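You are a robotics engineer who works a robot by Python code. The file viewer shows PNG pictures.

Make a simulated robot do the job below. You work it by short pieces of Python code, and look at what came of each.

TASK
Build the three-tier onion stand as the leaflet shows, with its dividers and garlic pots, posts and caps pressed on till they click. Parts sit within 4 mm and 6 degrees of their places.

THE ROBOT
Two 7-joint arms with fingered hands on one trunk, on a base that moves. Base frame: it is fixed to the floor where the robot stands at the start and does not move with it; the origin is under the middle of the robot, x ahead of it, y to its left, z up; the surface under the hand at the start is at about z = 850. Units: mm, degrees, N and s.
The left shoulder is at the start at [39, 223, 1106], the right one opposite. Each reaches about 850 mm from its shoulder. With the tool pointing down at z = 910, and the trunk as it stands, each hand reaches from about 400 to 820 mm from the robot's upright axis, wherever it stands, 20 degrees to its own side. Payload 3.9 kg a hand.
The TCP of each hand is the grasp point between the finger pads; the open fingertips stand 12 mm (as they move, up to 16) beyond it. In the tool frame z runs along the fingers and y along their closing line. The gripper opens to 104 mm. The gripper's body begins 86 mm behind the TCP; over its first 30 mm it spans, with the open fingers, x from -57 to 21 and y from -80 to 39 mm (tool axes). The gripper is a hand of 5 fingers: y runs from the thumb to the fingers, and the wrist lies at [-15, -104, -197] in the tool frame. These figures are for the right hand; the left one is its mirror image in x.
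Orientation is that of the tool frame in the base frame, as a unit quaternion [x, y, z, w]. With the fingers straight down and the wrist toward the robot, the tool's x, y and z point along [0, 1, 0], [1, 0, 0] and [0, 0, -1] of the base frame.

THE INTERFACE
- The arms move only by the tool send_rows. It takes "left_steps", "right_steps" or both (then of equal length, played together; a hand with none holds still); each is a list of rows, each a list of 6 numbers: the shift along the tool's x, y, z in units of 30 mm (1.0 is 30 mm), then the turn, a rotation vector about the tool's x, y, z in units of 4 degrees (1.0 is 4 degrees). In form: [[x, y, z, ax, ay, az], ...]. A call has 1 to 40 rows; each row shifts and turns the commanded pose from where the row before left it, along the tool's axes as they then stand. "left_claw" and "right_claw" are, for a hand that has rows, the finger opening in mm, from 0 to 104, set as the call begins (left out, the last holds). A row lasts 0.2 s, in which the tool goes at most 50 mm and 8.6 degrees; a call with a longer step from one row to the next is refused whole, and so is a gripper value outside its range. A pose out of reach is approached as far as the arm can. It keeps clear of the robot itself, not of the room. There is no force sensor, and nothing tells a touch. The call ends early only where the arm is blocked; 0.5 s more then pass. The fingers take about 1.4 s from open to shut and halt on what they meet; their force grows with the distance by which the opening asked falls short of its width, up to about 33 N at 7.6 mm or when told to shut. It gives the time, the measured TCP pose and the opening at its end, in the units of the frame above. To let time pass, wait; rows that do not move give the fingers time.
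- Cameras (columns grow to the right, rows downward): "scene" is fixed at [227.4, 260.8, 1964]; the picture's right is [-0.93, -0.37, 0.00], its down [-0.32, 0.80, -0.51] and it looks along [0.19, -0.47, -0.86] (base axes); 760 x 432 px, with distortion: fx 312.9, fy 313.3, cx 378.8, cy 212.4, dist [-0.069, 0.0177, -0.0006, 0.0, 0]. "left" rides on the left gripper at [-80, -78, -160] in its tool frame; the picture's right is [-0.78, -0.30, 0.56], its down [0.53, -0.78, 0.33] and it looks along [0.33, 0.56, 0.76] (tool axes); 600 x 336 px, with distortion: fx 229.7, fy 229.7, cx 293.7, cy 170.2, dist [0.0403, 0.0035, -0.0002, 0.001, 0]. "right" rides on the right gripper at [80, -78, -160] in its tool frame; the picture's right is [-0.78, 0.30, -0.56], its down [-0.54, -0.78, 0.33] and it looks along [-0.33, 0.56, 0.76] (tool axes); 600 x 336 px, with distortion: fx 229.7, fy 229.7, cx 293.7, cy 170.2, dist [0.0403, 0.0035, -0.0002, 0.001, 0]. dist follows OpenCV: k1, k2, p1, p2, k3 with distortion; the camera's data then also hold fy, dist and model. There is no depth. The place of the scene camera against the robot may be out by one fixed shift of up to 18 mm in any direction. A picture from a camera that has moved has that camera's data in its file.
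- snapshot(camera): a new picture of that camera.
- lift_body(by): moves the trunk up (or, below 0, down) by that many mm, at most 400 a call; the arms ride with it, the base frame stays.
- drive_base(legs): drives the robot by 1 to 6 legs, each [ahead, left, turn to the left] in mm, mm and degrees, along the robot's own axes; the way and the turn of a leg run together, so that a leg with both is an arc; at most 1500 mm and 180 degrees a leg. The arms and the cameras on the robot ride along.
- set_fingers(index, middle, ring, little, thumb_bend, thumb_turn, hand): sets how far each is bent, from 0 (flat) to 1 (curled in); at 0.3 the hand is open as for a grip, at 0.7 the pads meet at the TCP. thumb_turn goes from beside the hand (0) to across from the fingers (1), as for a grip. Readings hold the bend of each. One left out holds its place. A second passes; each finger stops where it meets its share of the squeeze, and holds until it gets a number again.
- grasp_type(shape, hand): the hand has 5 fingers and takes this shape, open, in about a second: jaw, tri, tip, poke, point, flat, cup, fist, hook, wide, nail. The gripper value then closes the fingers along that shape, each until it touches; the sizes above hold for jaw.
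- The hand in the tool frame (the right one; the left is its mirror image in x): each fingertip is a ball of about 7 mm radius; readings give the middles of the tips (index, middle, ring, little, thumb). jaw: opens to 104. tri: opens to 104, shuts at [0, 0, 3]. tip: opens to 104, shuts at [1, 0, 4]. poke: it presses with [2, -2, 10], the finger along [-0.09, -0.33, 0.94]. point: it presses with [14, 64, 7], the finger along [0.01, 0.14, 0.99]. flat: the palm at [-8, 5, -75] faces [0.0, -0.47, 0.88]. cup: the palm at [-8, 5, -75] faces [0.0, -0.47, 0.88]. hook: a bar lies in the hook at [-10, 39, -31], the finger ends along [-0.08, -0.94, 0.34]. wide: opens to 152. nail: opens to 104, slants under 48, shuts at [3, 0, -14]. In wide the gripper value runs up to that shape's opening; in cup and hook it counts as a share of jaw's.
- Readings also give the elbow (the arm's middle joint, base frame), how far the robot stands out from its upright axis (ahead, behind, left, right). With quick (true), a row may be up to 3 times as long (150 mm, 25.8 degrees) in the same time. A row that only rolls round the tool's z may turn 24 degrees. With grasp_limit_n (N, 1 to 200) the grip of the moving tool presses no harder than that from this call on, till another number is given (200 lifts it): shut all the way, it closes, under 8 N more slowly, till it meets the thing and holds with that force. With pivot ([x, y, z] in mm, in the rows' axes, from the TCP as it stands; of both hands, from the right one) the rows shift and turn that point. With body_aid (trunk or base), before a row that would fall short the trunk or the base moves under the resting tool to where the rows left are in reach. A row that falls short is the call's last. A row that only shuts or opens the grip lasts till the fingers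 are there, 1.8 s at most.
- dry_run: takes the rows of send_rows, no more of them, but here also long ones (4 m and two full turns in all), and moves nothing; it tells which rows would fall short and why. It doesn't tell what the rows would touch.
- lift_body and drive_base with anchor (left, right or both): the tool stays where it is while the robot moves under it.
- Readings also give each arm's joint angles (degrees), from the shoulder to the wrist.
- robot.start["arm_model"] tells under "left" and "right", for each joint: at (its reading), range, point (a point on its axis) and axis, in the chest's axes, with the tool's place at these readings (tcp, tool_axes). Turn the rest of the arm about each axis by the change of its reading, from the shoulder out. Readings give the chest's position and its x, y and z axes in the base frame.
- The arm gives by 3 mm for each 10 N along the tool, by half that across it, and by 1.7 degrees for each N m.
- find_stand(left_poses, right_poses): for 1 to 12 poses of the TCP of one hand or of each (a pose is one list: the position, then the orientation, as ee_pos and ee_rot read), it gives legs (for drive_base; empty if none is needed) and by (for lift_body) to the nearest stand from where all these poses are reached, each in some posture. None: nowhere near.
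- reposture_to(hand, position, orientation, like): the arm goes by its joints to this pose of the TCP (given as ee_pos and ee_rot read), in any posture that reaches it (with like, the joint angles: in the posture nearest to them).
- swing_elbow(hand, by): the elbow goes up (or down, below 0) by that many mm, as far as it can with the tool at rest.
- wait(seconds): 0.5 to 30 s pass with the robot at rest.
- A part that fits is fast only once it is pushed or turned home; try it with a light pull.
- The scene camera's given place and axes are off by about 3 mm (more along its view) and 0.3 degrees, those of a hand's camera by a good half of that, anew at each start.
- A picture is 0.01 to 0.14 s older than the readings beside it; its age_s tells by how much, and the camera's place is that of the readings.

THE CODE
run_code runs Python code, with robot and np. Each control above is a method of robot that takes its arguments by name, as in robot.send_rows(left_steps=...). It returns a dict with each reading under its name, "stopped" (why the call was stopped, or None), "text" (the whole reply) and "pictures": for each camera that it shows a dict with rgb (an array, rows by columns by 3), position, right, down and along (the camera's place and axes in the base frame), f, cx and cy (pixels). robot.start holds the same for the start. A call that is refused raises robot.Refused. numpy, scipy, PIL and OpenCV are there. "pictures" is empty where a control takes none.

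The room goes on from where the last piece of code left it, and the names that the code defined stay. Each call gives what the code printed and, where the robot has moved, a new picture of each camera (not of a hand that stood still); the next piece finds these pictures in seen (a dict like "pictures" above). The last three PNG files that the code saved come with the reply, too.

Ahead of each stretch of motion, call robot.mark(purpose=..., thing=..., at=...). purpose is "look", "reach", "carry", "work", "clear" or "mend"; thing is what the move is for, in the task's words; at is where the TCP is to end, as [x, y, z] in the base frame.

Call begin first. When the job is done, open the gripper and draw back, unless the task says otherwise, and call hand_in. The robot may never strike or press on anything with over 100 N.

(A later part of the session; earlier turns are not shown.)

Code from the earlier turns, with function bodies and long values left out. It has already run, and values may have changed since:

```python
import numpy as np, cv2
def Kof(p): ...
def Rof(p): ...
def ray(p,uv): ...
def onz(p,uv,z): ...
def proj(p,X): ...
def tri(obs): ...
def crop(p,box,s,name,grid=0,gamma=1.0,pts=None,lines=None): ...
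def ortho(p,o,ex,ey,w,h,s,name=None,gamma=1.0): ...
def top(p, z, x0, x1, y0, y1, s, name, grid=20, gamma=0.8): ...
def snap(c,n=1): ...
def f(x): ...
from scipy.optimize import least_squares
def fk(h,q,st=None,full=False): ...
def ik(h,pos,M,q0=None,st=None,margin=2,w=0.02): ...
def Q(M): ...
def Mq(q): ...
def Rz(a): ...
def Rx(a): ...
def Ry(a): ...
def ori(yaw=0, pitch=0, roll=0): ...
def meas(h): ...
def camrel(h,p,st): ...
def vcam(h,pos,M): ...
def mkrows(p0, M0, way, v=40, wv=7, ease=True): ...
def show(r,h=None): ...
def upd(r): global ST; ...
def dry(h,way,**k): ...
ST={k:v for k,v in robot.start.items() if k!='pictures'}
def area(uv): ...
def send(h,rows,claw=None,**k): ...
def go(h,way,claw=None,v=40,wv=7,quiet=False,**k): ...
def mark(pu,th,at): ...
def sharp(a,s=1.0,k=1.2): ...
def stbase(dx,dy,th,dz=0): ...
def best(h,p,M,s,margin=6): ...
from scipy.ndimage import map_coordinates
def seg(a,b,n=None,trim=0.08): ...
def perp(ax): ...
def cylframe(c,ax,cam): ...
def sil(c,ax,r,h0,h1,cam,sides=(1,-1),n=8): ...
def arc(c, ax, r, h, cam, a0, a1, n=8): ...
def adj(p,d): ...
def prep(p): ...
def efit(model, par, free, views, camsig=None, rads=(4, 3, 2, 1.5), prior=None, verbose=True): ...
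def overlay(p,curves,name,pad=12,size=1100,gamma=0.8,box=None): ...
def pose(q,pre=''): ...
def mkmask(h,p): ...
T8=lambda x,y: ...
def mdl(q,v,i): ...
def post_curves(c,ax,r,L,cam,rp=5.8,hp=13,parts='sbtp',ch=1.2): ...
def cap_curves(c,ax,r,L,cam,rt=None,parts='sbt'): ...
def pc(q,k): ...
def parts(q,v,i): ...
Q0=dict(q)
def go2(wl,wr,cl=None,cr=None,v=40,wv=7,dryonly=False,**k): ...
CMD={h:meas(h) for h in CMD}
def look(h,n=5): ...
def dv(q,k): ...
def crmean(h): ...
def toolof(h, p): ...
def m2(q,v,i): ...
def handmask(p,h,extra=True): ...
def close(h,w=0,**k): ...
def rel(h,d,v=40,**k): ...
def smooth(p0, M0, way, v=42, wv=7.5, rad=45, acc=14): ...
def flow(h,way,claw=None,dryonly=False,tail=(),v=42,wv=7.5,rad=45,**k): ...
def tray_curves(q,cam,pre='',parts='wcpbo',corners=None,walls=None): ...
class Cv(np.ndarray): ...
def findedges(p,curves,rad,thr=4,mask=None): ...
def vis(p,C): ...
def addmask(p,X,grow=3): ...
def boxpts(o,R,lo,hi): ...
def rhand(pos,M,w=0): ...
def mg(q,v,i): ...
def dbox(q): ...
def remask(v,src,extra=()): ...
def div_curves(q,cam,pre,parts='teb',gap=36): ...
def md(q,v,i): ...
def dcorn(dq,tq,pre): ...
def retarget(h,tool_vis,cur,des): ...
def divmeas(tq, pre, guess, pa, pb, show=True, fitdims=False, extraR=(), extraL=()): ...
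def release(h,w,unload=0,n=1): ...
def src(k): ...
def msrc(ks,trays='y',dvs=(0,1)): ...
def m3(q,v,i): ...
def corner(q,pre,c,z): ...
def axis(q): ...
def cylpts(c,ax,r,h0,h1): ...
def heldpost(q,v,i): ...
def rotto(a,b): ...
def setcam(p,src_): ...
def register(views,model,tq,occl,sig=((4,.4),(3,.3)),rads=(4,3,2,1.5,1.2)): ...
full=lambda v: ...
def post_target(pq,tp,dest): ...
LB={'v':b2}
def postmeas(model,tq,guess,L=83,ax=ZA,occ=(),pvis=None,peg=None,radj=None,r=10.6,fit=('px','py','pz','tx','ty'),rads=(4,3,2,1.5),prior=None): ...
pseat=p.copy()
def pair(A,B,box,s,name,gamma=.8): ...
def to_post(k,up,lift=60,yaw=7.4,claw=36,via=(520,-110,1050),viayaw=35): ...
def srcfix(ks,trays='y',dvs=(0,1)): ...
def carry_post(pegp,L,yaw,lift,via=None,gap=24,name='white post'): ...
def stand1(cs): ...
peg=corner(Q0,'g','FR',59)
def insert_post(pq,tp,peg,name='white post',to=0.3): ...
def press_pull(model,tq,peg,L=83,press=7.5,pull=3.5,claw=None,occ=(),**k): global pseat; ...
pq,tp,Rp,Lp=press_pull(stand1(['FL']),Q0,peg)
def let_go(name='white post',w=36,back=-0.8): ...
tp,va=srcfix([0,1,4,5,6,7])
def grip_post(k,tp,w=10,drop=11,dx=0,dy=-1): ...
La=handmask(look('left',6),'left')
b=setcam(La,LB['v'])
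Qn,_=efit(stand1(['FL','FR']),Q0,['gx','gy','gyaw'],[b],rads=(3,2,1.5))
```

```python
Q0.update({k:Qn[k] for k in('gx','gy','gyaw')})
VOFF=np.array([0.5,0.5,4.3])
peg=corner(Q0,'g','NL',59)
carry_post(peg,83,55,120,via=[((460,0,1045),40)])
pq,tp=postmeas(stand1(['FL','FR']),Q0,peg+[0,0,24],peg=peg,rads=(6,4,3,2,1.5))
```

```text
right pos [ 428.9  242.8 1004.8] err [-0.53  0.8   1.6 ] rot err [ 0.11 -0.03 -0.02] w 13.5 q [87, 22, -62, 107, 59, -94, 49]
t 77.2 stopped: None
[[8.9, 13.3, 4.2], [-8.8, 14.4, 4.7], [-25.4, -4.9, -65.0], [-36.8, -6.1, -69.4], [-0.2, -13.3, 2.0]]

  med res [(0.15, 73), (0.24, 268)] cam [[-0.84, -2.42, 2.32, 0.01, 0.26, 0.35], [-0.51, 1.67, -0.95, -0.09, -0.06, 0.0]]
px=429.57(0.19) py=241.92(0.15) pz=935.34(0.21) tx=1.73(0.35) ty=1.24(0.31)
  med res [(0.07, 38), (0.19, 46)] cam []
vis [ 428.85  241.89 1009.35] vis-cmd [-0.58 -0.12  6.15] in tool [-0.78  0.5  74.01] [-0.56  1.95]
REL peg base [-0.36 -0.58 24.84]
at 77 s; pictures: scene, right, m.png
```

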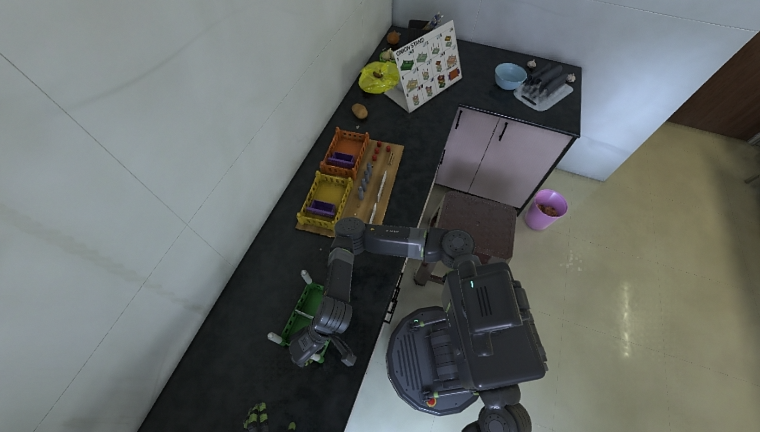

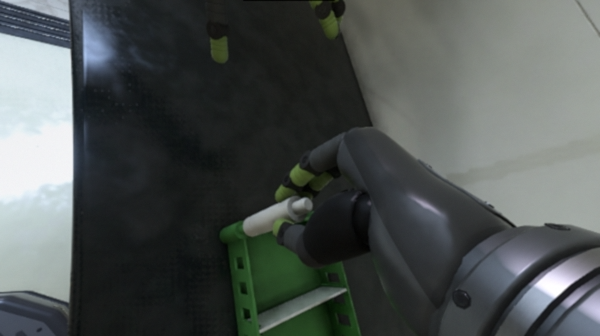

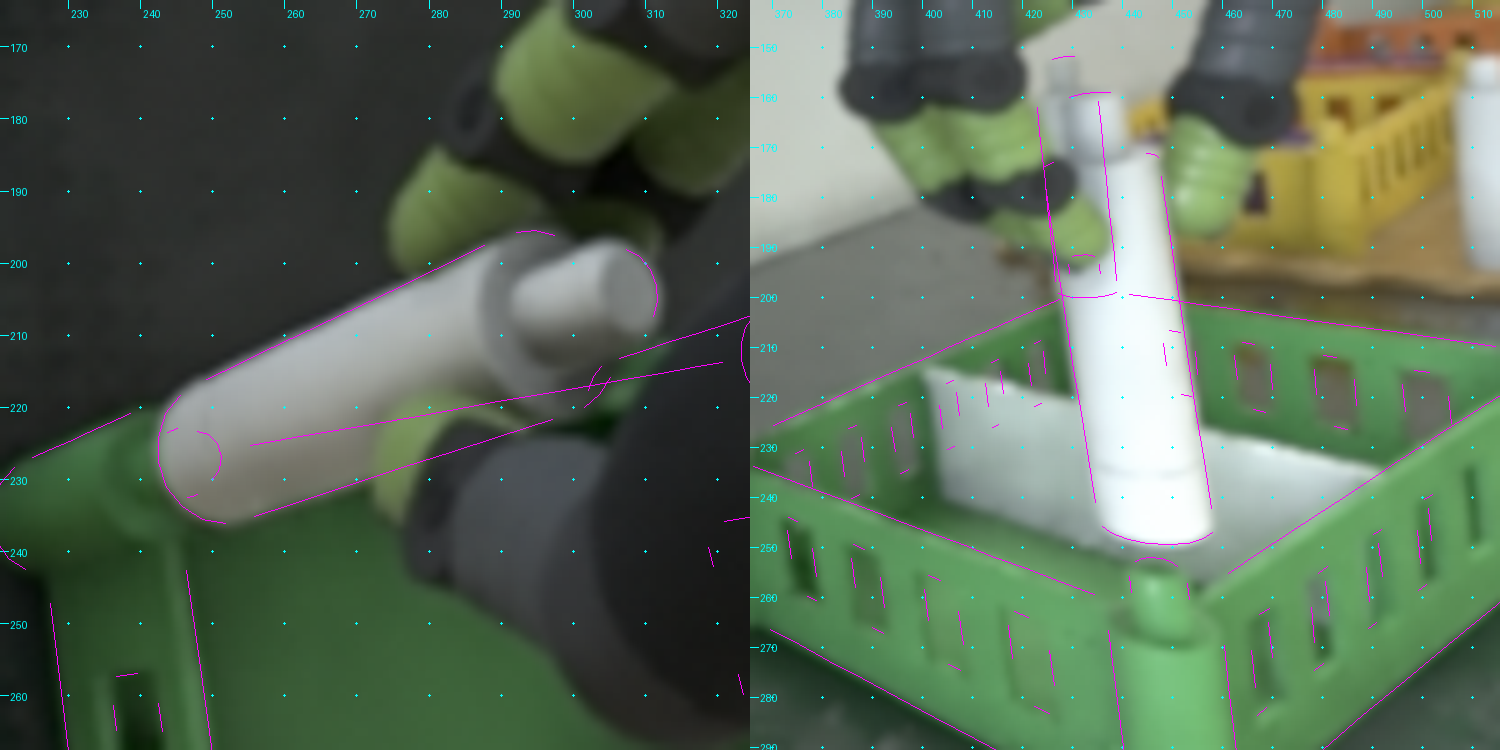

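```python
insert_post(pq,tp,peg)
m_=stand1(['FL','FR'])
pq,tp=postmeas(m_,Q0,peg+[0,0,1],peg=peg)
ok=lambda pq,peg:np.hypot(pq['px']-peg[0],pq['py']-peg[1])<1.3 and pq['pz']-peg[2]<2.5
if ok(pq,peg): pq,tp,Rp,Lp=press_pull(m_,Q0,peg,pull=2.8)
```

```text
right pos [427.  242.6 980.4] err [-0.56  1.62  1.81] rot err [-0.28  0.22 -0.02] w 13.6 q [85, 24, -64, 110, 55, -91, 51]
t 79.0 stopped: None
[[8.9, 13.3, 4.2], [-8.8, 14.4, 4.7], [-25.4, -4.9, -65.0], [-36.8, -6.1, -69.4], [-0.2, -13.3, 2.0]]

  med res [(0.17, 71), (0.2, 231)] cam [[-1.71, -1.55, 2.7, -0.04, 0.26, 0.28], [-0.43, 0.01, 0.06, 0.02, -0.06, 0.04]]
px=429.68(0.17) py=242.09(0.15) pz=911.73(0.20) tx=-0.11(0.36) ty=0.34(0.32)
  med res [(0.1, 38), (0.22, 46)] cam []
vis [427.14 241.11 985.07] vis-cmd [-0.42  0.13  6.49] in tool [-0.92  0.33 73.39] [-0.2   1.71]
REL peg base [-0.25 -0.41  1.23]
right pos [428.4 241.3 978.6] err [0.84 0.32 7.51] rot err [ 0.13 -0.03 -0.06] w 14.5 q [84, 24, -64, 110, 54, -90, 51]
t 80.2 stopped: None
[[9.3, 12.3, 2.9], [-9.9, 14.2, 3.1], [-25.4, -4.9, -65.0], [-36.8, -6.1, -69.4], [-0.2, -13.3, 2.0]]

  med res [(0.14, 70), (0.18, 234)] cam [[-0.33, -1.5, 2.07, -0.01, 0.13, 0.34], [-0.29, -0.37, 0.38, 0.06, 0.0, -0.0]]
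px=430.14(0.17) py=242.06(0.15) pz=910.50(0.20) tx=-0.20(0.37) ty=-0.13(0.32)
  med res [(0.1, 38), (0.19, 46)] cam []
vis [427.4  240.75 982.87] vis-cmd [-0.16 -0.23 11.78] in tool [-0.93  0.16 72.42] [-0.36  1.74]
REL peg base [ 0.21 -0.44  0.  ]
right pos [428.7 241.6 980.9] err [ 1.14  0.62 -0.49] rot err [-0.24  0.33  0.09] w 13.6 q [85, 24, -64, 110, 55, -91, 51]
t 81.3 stopped: None
at 81 s; pictures: scene, right, m.png, a.png, b.png
```

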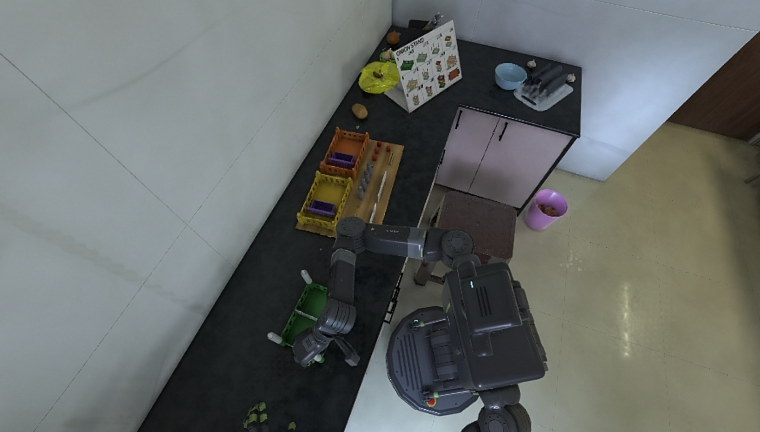

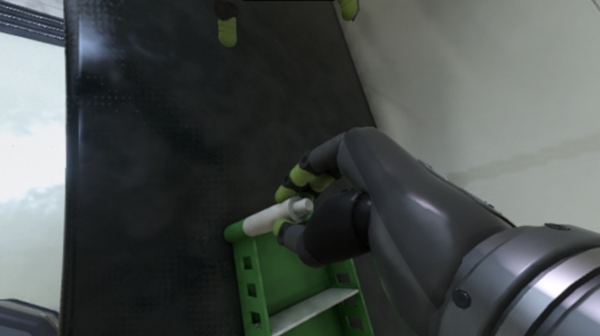

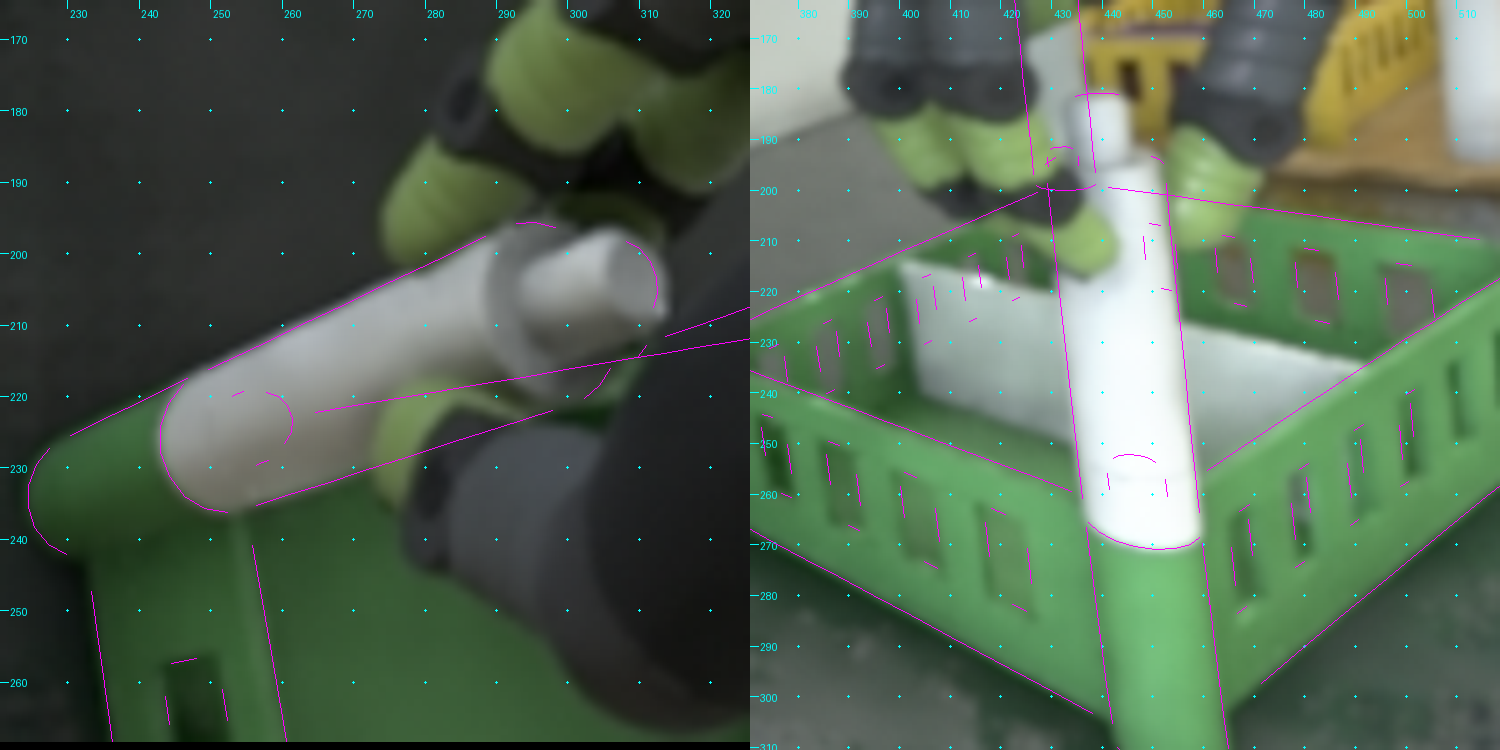

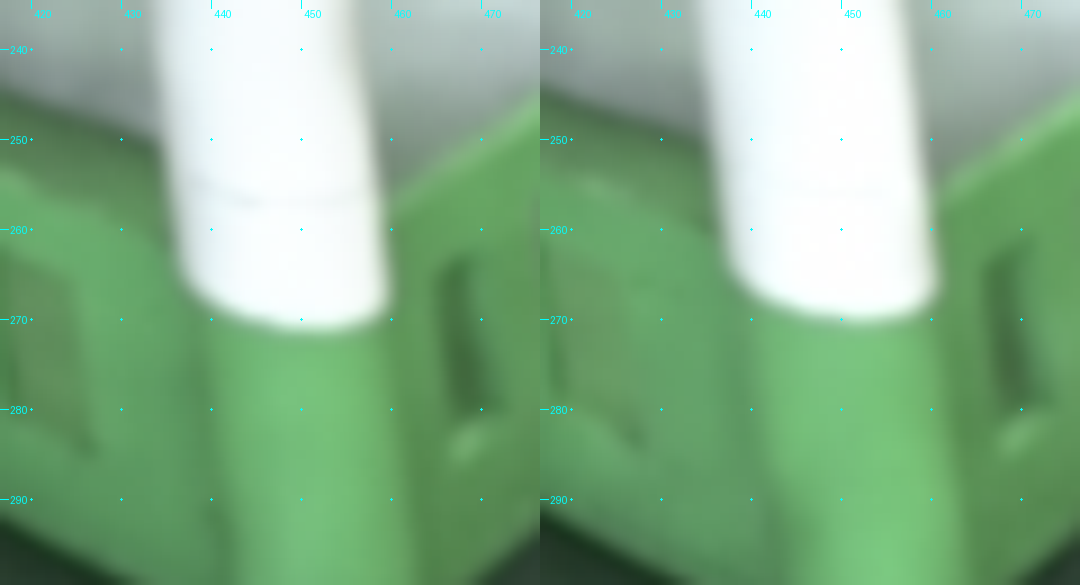

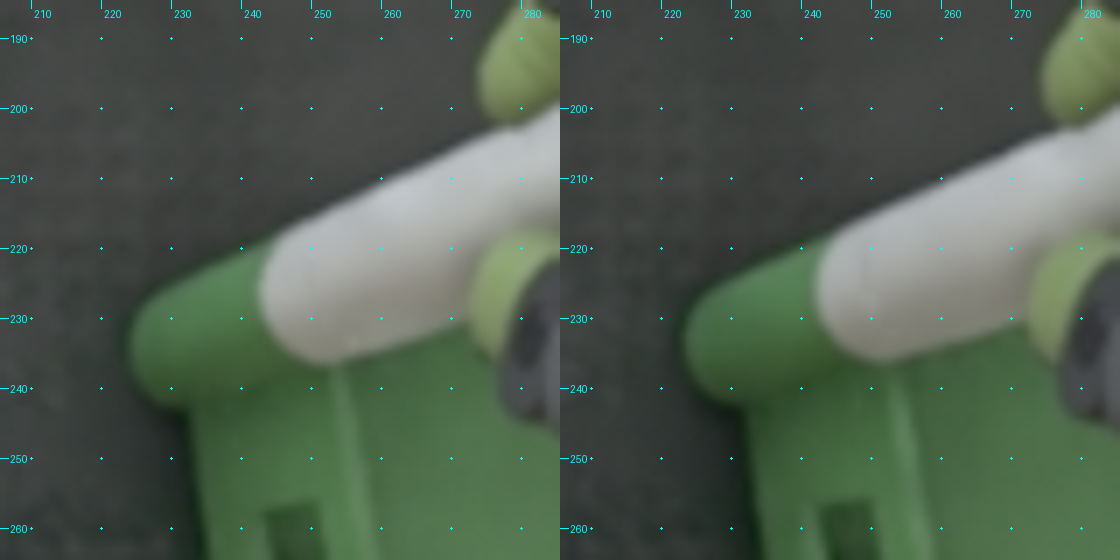

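```python
def shift(A,B,c,hw=9,hh=7):
    a=np.asarray(A['rgb'],np.float32); b=np.asarray(B['rgb'],np.float32)
    a=cv2.GaussianBlur(a,(0,0),.7); b=cv2.GaussianBlur(b,(0,0),.7)
    U,V=np.meshgrid(np.arange(-hw,hw+1,dtype=np.float32)+c[0],np.arange(-hh,hh+1,dtype=np.float32)+c[1])
    g=lambda im,d:np.stack([map_coordinates(im[...,k],[V+d[1],U+d[0]],order=1) for k in range(3)],-1)
    A0=g(a,(0,0))
    def f(d): x=g(b,d); return (x*(A0.mean()/x.mean())-A0).ravel()
    return min((least_squares(f,[0.01,s],diff_step=None,x_scale=1) for s in(-.01,-2.01)),key=lambda r:r.cost).x
u=proj(LB['v'],peg)[0]
print('post',shift(LB['v'],Lp,u+[0,3],14,7),'column foot',shift(LB['v'],Lp,proj(LB['v'],peg-[0,0,55])[0]+[0,3],14,9),'window',shift(LB['v'],Lp,(470,274),7,13))
```

```text
post [ 0.73 -0.96] column foot [ 1.47 -0.7 ] window [ 0.67 -0.83]
at 81 s; pictures: none, as the robot has not moved
```

```python
let_go()
to_post(0,0,lift=65,via=(460,-20,1050),viayaw=35)
tp,va=srcfix([0,4,5,6,7]); print(src(0))
assert np.linalg.norm(tp-CMD['right'][0]-[0,0,3])<4
grip_post(0,tp)
La=handmask(look('left',6),'left'); b=setcam(La,LB['v'])
Qn,_=efit(stand1(['FL','NL']),Q0,['gx','gy','gyaw'],[b],rads=(3,2,1.5))
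Q0.update({k:Qn[k] for k in('gx','gy','gyaw')})
VOFF=np.array([0,0.3,5.5])
peg=corner(Q0,'g','NR',59)
if ST['right_grip_width']>12 and carry_post(peg,83,45,85):
    m_=stand1(['FL','FR','NL'])
    pq,tp=postmeas(m_,Q0,peg+[0,0,24],peg=peg,rads=(6,4,3,2,1.5))
```

```text
open 37.4
right pos [ 535.5 -204.5  980.4] err [ 1.59 -0.23  1.16] rot err [-0.02  0.32  0.3 ] w 37.5 q [75, 103, -56, 130, 74, -74, 54]
t 88.2 stopped: None

  med res [(0.2, 244)] cam [[1.26, 0.67, -1.5, -0.13, 0.09, -0.18]]
vis [ 534.89 -204.07  981.86] vis-cmd [0.98 0.2  2.62]
[ 533.41 -204.57  863.11]
right pos [ 530.6 -203.8  933.7] err [-0.84  1.1   0.08] rot err [-0.11  0.4   0.3 ] w 14.8 q [70, 105, -62, 132, 66, -66, 58]
t 90.8 stopped: None
[[9.2, 14.6, 4.8], [-13.6, 8.2, 0.2], [-25.5, -8.0, -61.7], [-36.3, -8.2, -65.8], [0.3, -8.6, 0.8]]
gx=499.97(0.08) gy=139.71(0.12) gyaw=0.97(0.04)
  med res [(0.2, 317)] cam []
right pos [ 433.4   32.8 1003.8] err [ 1.64 -0.44  1.8 ] rot err [0.22 0.53 0.08] w 11.5 q [82, 58, -50, 136, 73, -95, 55]
t 94.3 stopped: None
[[8.3, 16.4, 4.7], [-9.4, 5.4, 1.0], [-25.4, -5.3, -66.3], [-36.8, -5.1, -71.9], [-0.2, -12.2, 1.5]]

  med res [(0.15, 240), (0.22, 329)] cam [[-2.56, 3.69, 2.25, -0.4, -0.03, 0.05], [0.36, 0.78, -1.22, -0.11, -0.06, -0.07]]
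px=429.58(0.16) py=36.67(0.16) pz=933.03(0.22) tx=0.53(0.31) ty=3.94(0.32)
  med res [(0.11, 41), (0.17, 46)] cam []
vis [ 432.41   35.31 1008.02] vis-cmd [0.65 2.08 6.02] in tool [ 2.92 -0.36 75.  ] [2.44 2.66]
REL peg base [-2.18  3.14 22.53]
at 94 s; pictures: scene, right, m.png
```

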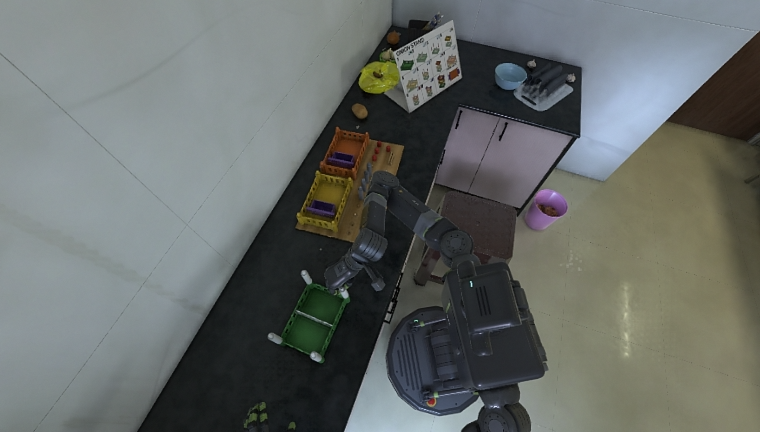

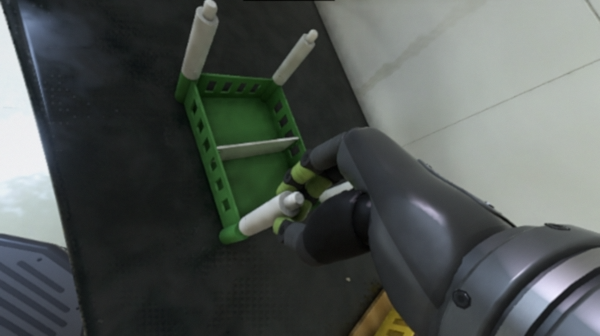

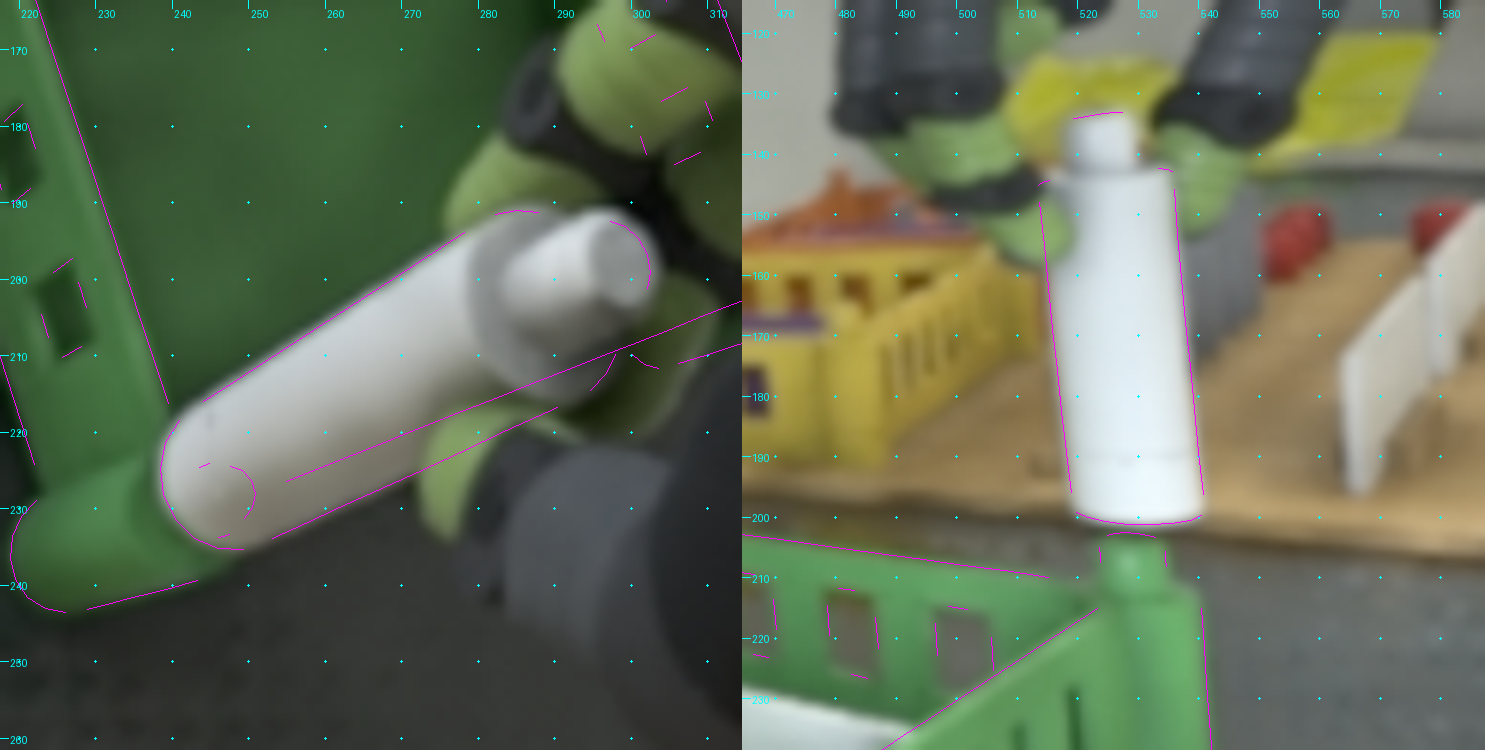

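```python
insert_post(pq,tp,peg)
pq,tp=postmeas(m_,Q0,peg+[0,0,1],peg=peg)
def pullcheck(peg,Lp,below=55):
    v=LB['v']; u=proj(v,peg)[0]; s=np.linalg.norm(proj(v,peg+[0,0,1])[0]-u)
    print('rise mm: part',round(-shift(v,Lp,u+[0,2],int(14*s)+2,6)[1]/s,2),'tray foot',round(-shift(v,Lp,proj(v,peg-[0,0,below])[0]+[0,2],int(14*s)+2,7)[1]/s,2))
if ok(pq,peg):
    pq,tp,Rp,Lp=press_pull(m_,Q0,peg,pull=4); pullcheck(peg,Lp)
```

```text
right pos [433.1  25.4 981.4] err [-0.15  0.46  1.87] rot err [-0.03  0.39  0.09] w 9.7 q [75, 65, -49, 140, 69, -86, 55]
t 96.6 stopped: None
[[9.3, 13.5, 4.3], [-10.2, 8.8, 3.2], [-25.0, -3.2, -64.9], [-36.8, -5.1, -71.9], [0.6, -13.9, 3.5]]

  med res [(0.16, 239), (0.19, 311)] cam [[-2.84, 2.58, 2.02, -0.41, 0.08, -0.08], [-0.69, -0.35, 0.35, 0.07, -0.11, -0.05]]
px=432.16(0.16) py=33.99(0.16) pz=914.82(0.23) tx=-4.71(0.31) ty=-1.37(0.33)
  med res [(0.12, 38), (0.15, 46)] cam []
vis [431.57  26.69 986.01] vis-cmd [-1.68  1.75  6.48] in tool [ 1.77  2.39 71.5 ] [ 4.74 -1.74]
REL peg base [0.4  0.46 4.32]
at 97 s; pictures: scene, right, m.png
```

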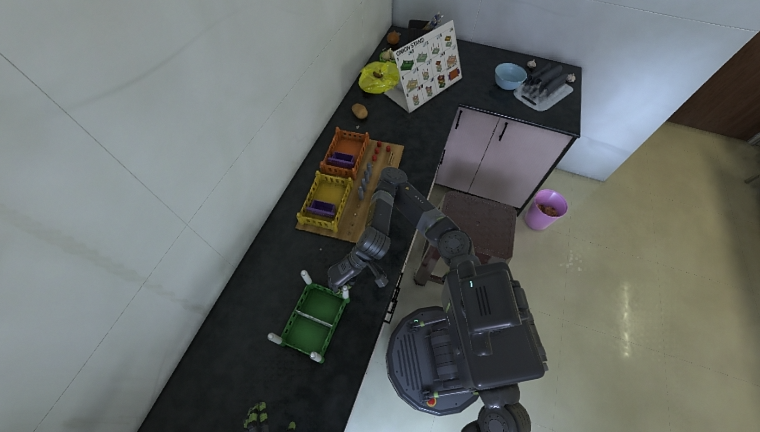

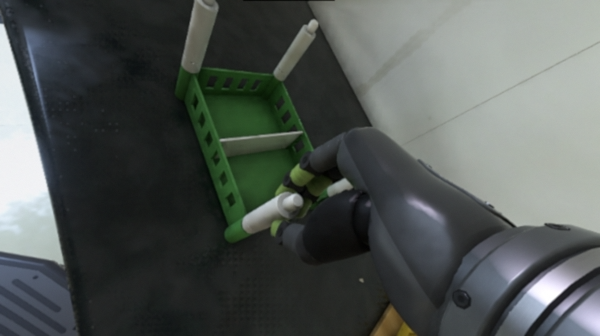

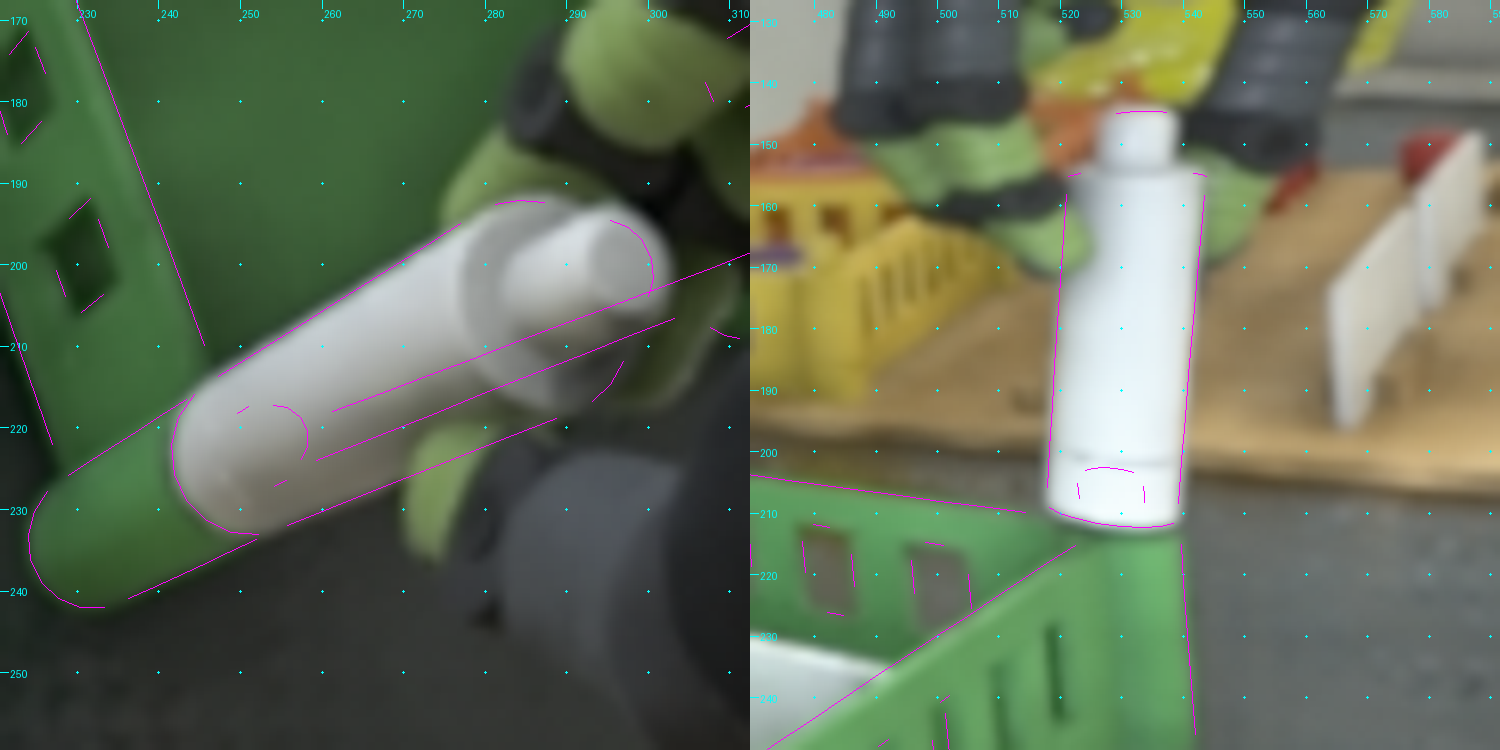

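```python
M1=ori(45); g=peg+[0,0,1+74]+M1@[0,-1,0]-(tp-CMD['right'][0])
mark('mend','white post',g)
p,M=CMD['right']
go('right',[(p,M),(p,M),(g,M1,3)],claw=32,wv=2); print(ST['right_fingertips'])
pq,tp=postmeas(m_,Q0,peg+[0,0,2],peg=peg,rads=(6,4,3,2,1.5))
```

```text
right pos [432.3  31.  981.6] err [-0.43 -0.08  2.58] rot err [0.09 0.21 0.08] w 31.0 q [78, 60, -51, 138, 70, -92, 55]
t 99.0 stopped: None
[[8.6, 23.3, 3.8], [-9.2, 23.5, 4.0], [-25.6, -8.0, -55.8], [-37.0, -8.4, -62.8], [0.4, -23.5, 3.3]]

  med res [(0.14, 233), (0.18, 316)] cam [[-2.63, 4.21, 3.16, -0.44, 0.18, -0.1], [0.16, 0.33, -0.07, -0.01, 0.04, 0.0]]
px=431.95(0.16) py=33.97(0.16) pz=911.81(0.22) tx=-0.23(0.35) ty=0.62(0.34)
  med res [(0.13, 38), (0.15, 46)] cam []
vis [431.19  32.73 985.85] vis-cmd [-1.54  1.65  6.83] in tool [ 0.62  2.12 74.01] [ 0.38 -0.27]
REL peg base [0.19 0.44 1.31]
at 99 s; pictures: scene, right, m.png
```

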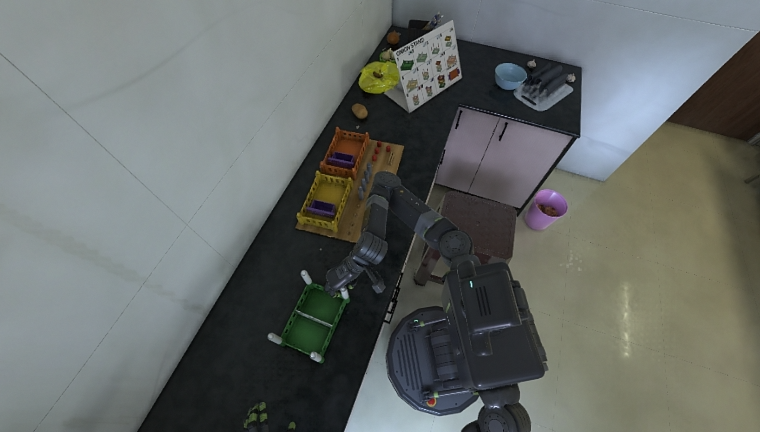

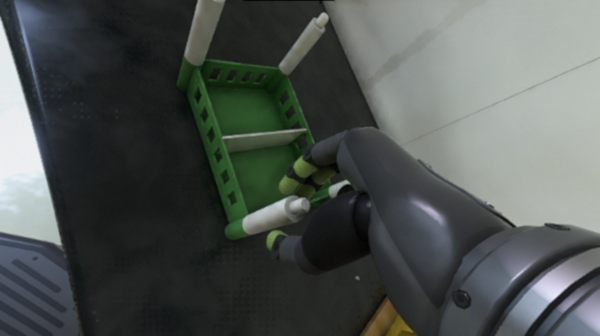

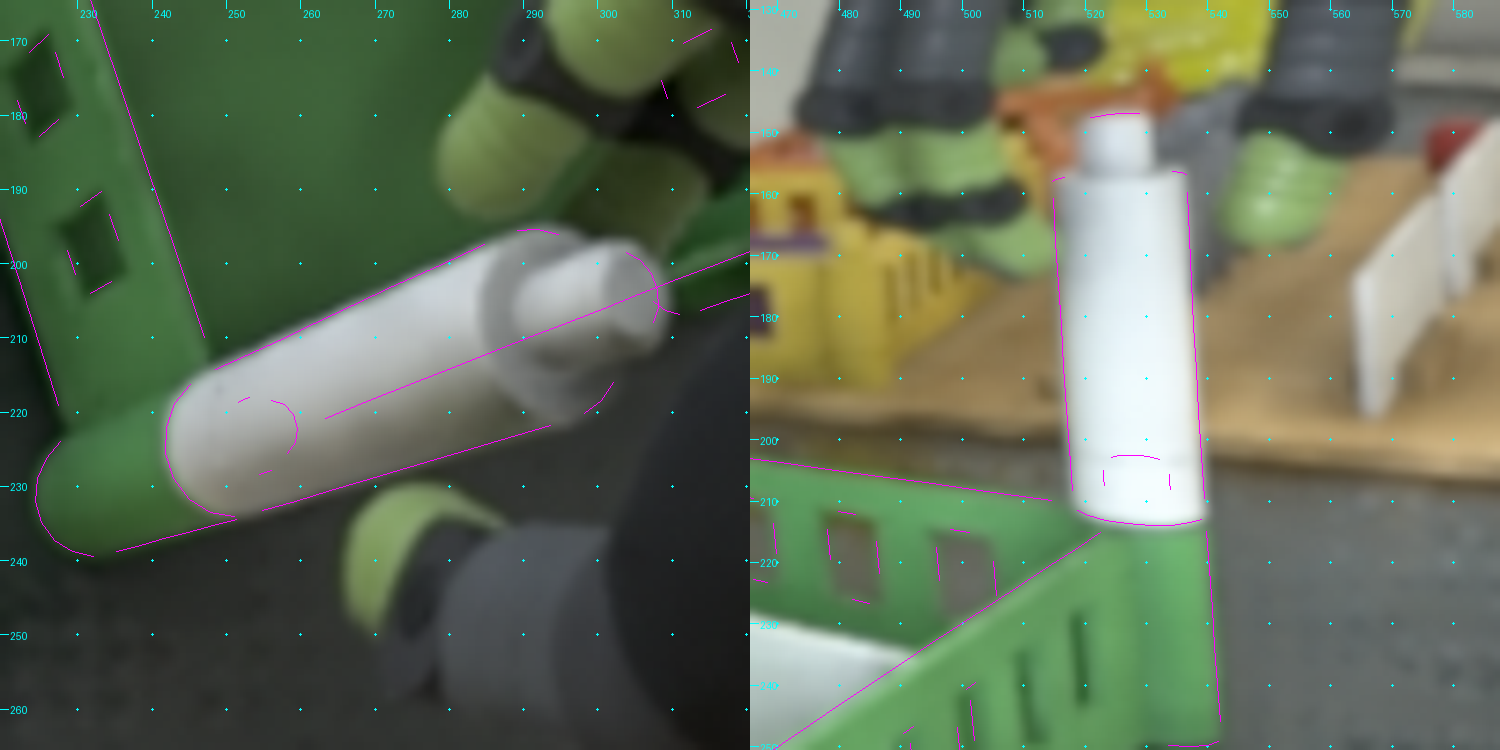

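```python
mark('work','white post',CMD['right'][0]-[0,0,1])
p,M=CMD['right']
go('right',[(p+M@[1.4,0.2,0],M)],claw=10,quiet=True); close('right',10)
pq,tp,Rp,Lp=press_pull(m_,Q0,peg,press=7.5,pull=3.5); pullcheck(peg,Lp)
```

```text
right pos [432.9  33.3 982. ] err [1.02 1.09 2.98] rot err [0.04 0.11 0.08] w 11.9 q [78, 60, -51, 138, 69, -92, 56]
t 100.5 stopped: None
[[9.4, 14.2, 4.4], [-6.4, 12.9, 3.4], [-24.9, -6.9, -61.9], [-35.9, -6.6, -67.3], [2.4, -12.9, 1.6]]
right pos [431.3  32.5 978.4] err [-0.58  0.29  6.88] rot err [ 0.36 -0.03  0.08] w 14.5 q [77, 60, -51, 138, 68, -92, 56]
t 101.7 stopped: None
[[8.4, 13.1, 2.4], [-10.0, 11.3, 2.7], [-24.9, -3.8, -65.7], [-36.8, -4.8, -71.1], [0.1, -13.2, 2.6]]

  med res [(0.15, 235), (0.18, 318)] cam [[-1.39, -0.83, 2.75, -0.59, 0.04, 0.38], [-3.84, -3.56, 0.01, -0.01, -0.03, 0.49]]
px=431.76(0.16) py=33.86(0.16) pz=910.73(0.22) tx=0.47(0.31) ty=0.68(0.33)
  med res [(0.11, 39), (0.09, 46)] cam []
vis [431.63  32.68 982.64] vis-cmd [-0.25  0.46 11.12] in tool [ 0.94  0.98 71.9 ] [-0.02  0.78]
REL peg base [0.   0.32 0.23]
right pos [432.1  32.3 982.4] err [ 0.22  0.09 -0.12] rot err [-0.02  0.26 -0.03] w 13.8 q [78, 59, -51, 138, 70, -93, 56]
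t 103.5 stopped: None
rise mm: part 4.23 tray foot 4.65
at 104 s; pictures: scene, right, m.png, a.png, b.png
```

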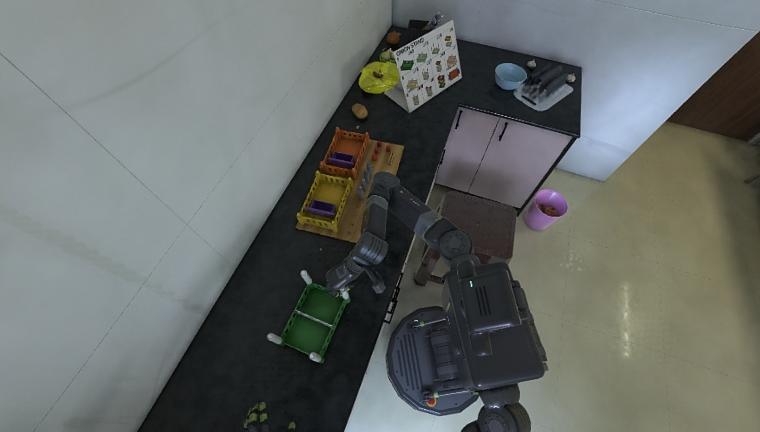

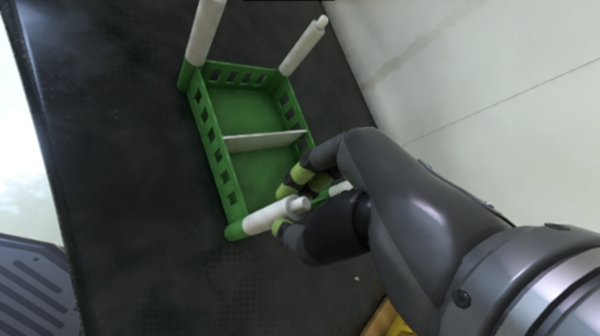

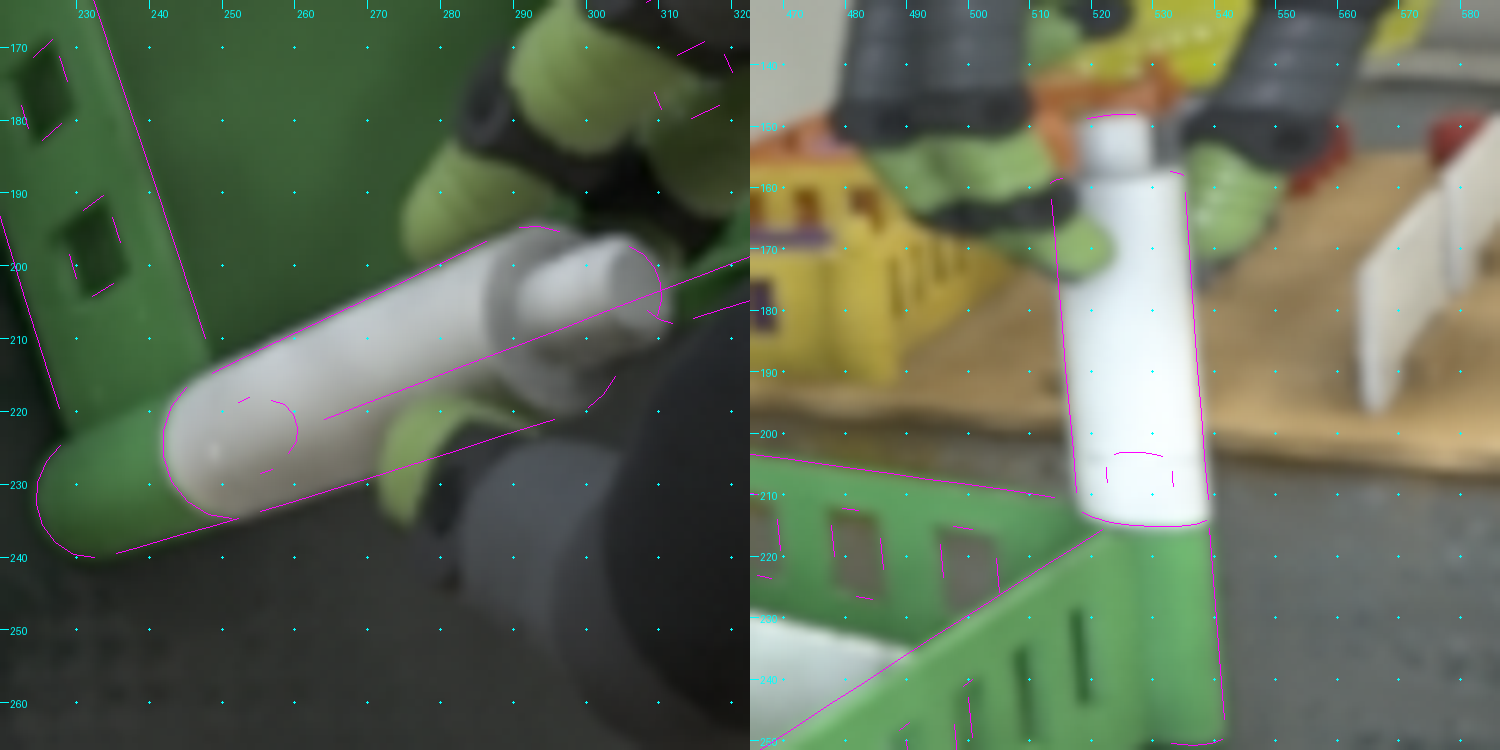

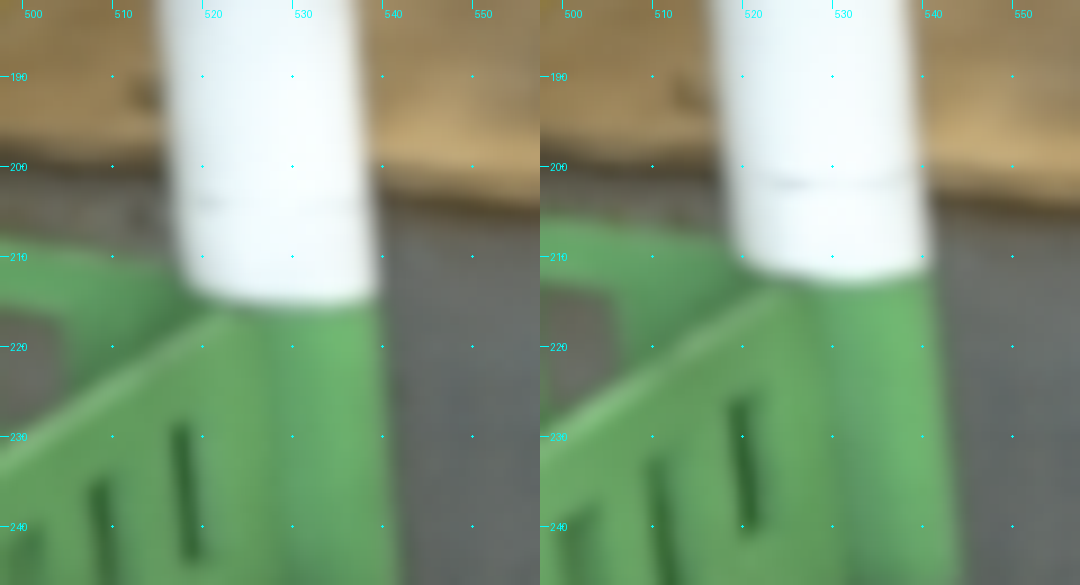

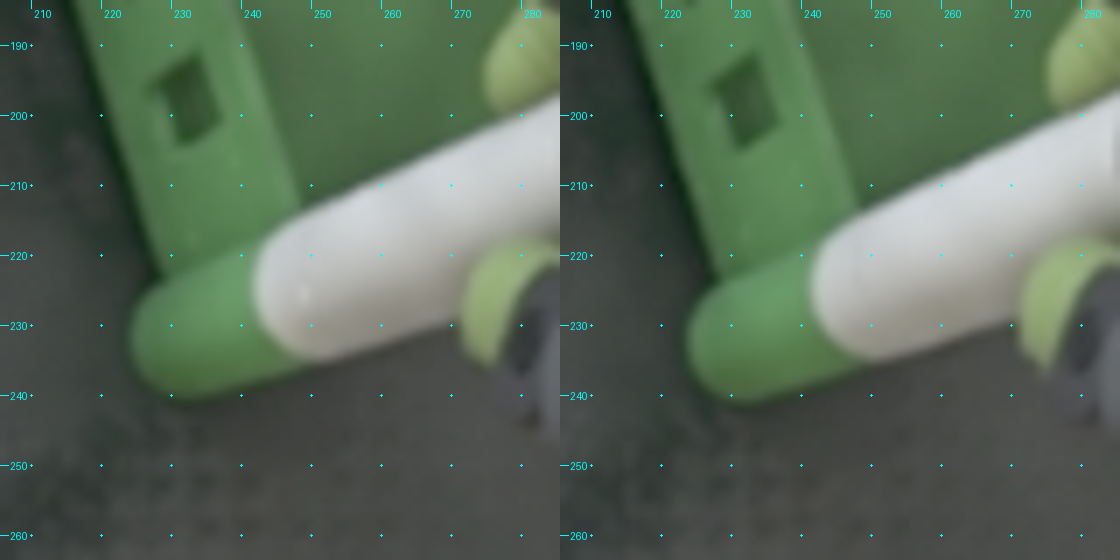

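```python
let_go()
yo,yR=pose(Q0,'y')
p,M=CMD['right']
hov=yo+yR@[0,14,59+40]+[0,0,-3]
way=[(p+[0,0,62],None),(np.array([560,-150,1035.]),ori(20)),(hov+[0,0,30],ori(7.4)),(hov,ori(7.4))]
print(flow('right',way,dryonly=True))
mark('reach','yellow tray',hov)
W=smooth(*CMD['right'],way,rad=30)
k=next(i for i,(pp,_) in enumerate(W) if pp[2]>p[2]+45)+1
go('right',[(a,b,50) for a,b in W[:k]],wv=8.5,quiet=True)
go('right',[(a,b,50) for a,b in W[k:]],claw=104,wv=8.5)
r=upd(robot.grasp_type(shape='wide',hand='right')); print(ST['right_fingertips'],ST['right_bend'],ST['right_grip_width'])
Ry1=look('right',6); Ly1=look('left',6)
crop(Ly1,(420,60,600,210),8,'b.png',grid=20,gamma=0.7)
crop(Ry1,(60,0,420,336),3.6,'a.png',grid=20,gamma=0.7)
```

```text
open 35.9
(14, 'every row is in reach\nright fingertips at the last pose, as now bent (base frame): [[695.0, -267.0, 953.0], [697.0, -285.0, 953.0], [668.0, -305.0, 1013.0], [668.0, -317.0, 1019.0], [646.0, -283.0, 954.0]]')
right pos [ 672.  -279.   956.9] err [0.84 1.46 1.78] rot err [ 0.08  0.09 -0.02] w 96.2 q [65, 94, -52, 97, 76, -64, 30]
t 110.5 stopped: None
[[6.1, 83.1, -12.8], [-11.1, 82.0, -12.1], [-28.5, 80.1, -14.8], [-45.9, 69.7, -29.2], [1.0, -82.6, -14.0]] [0.14, 0.16, 0.16, 0.13, 0.0, 1.0] 149.0
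at 112 s; pictures: scene, right, b.png, a.png
```

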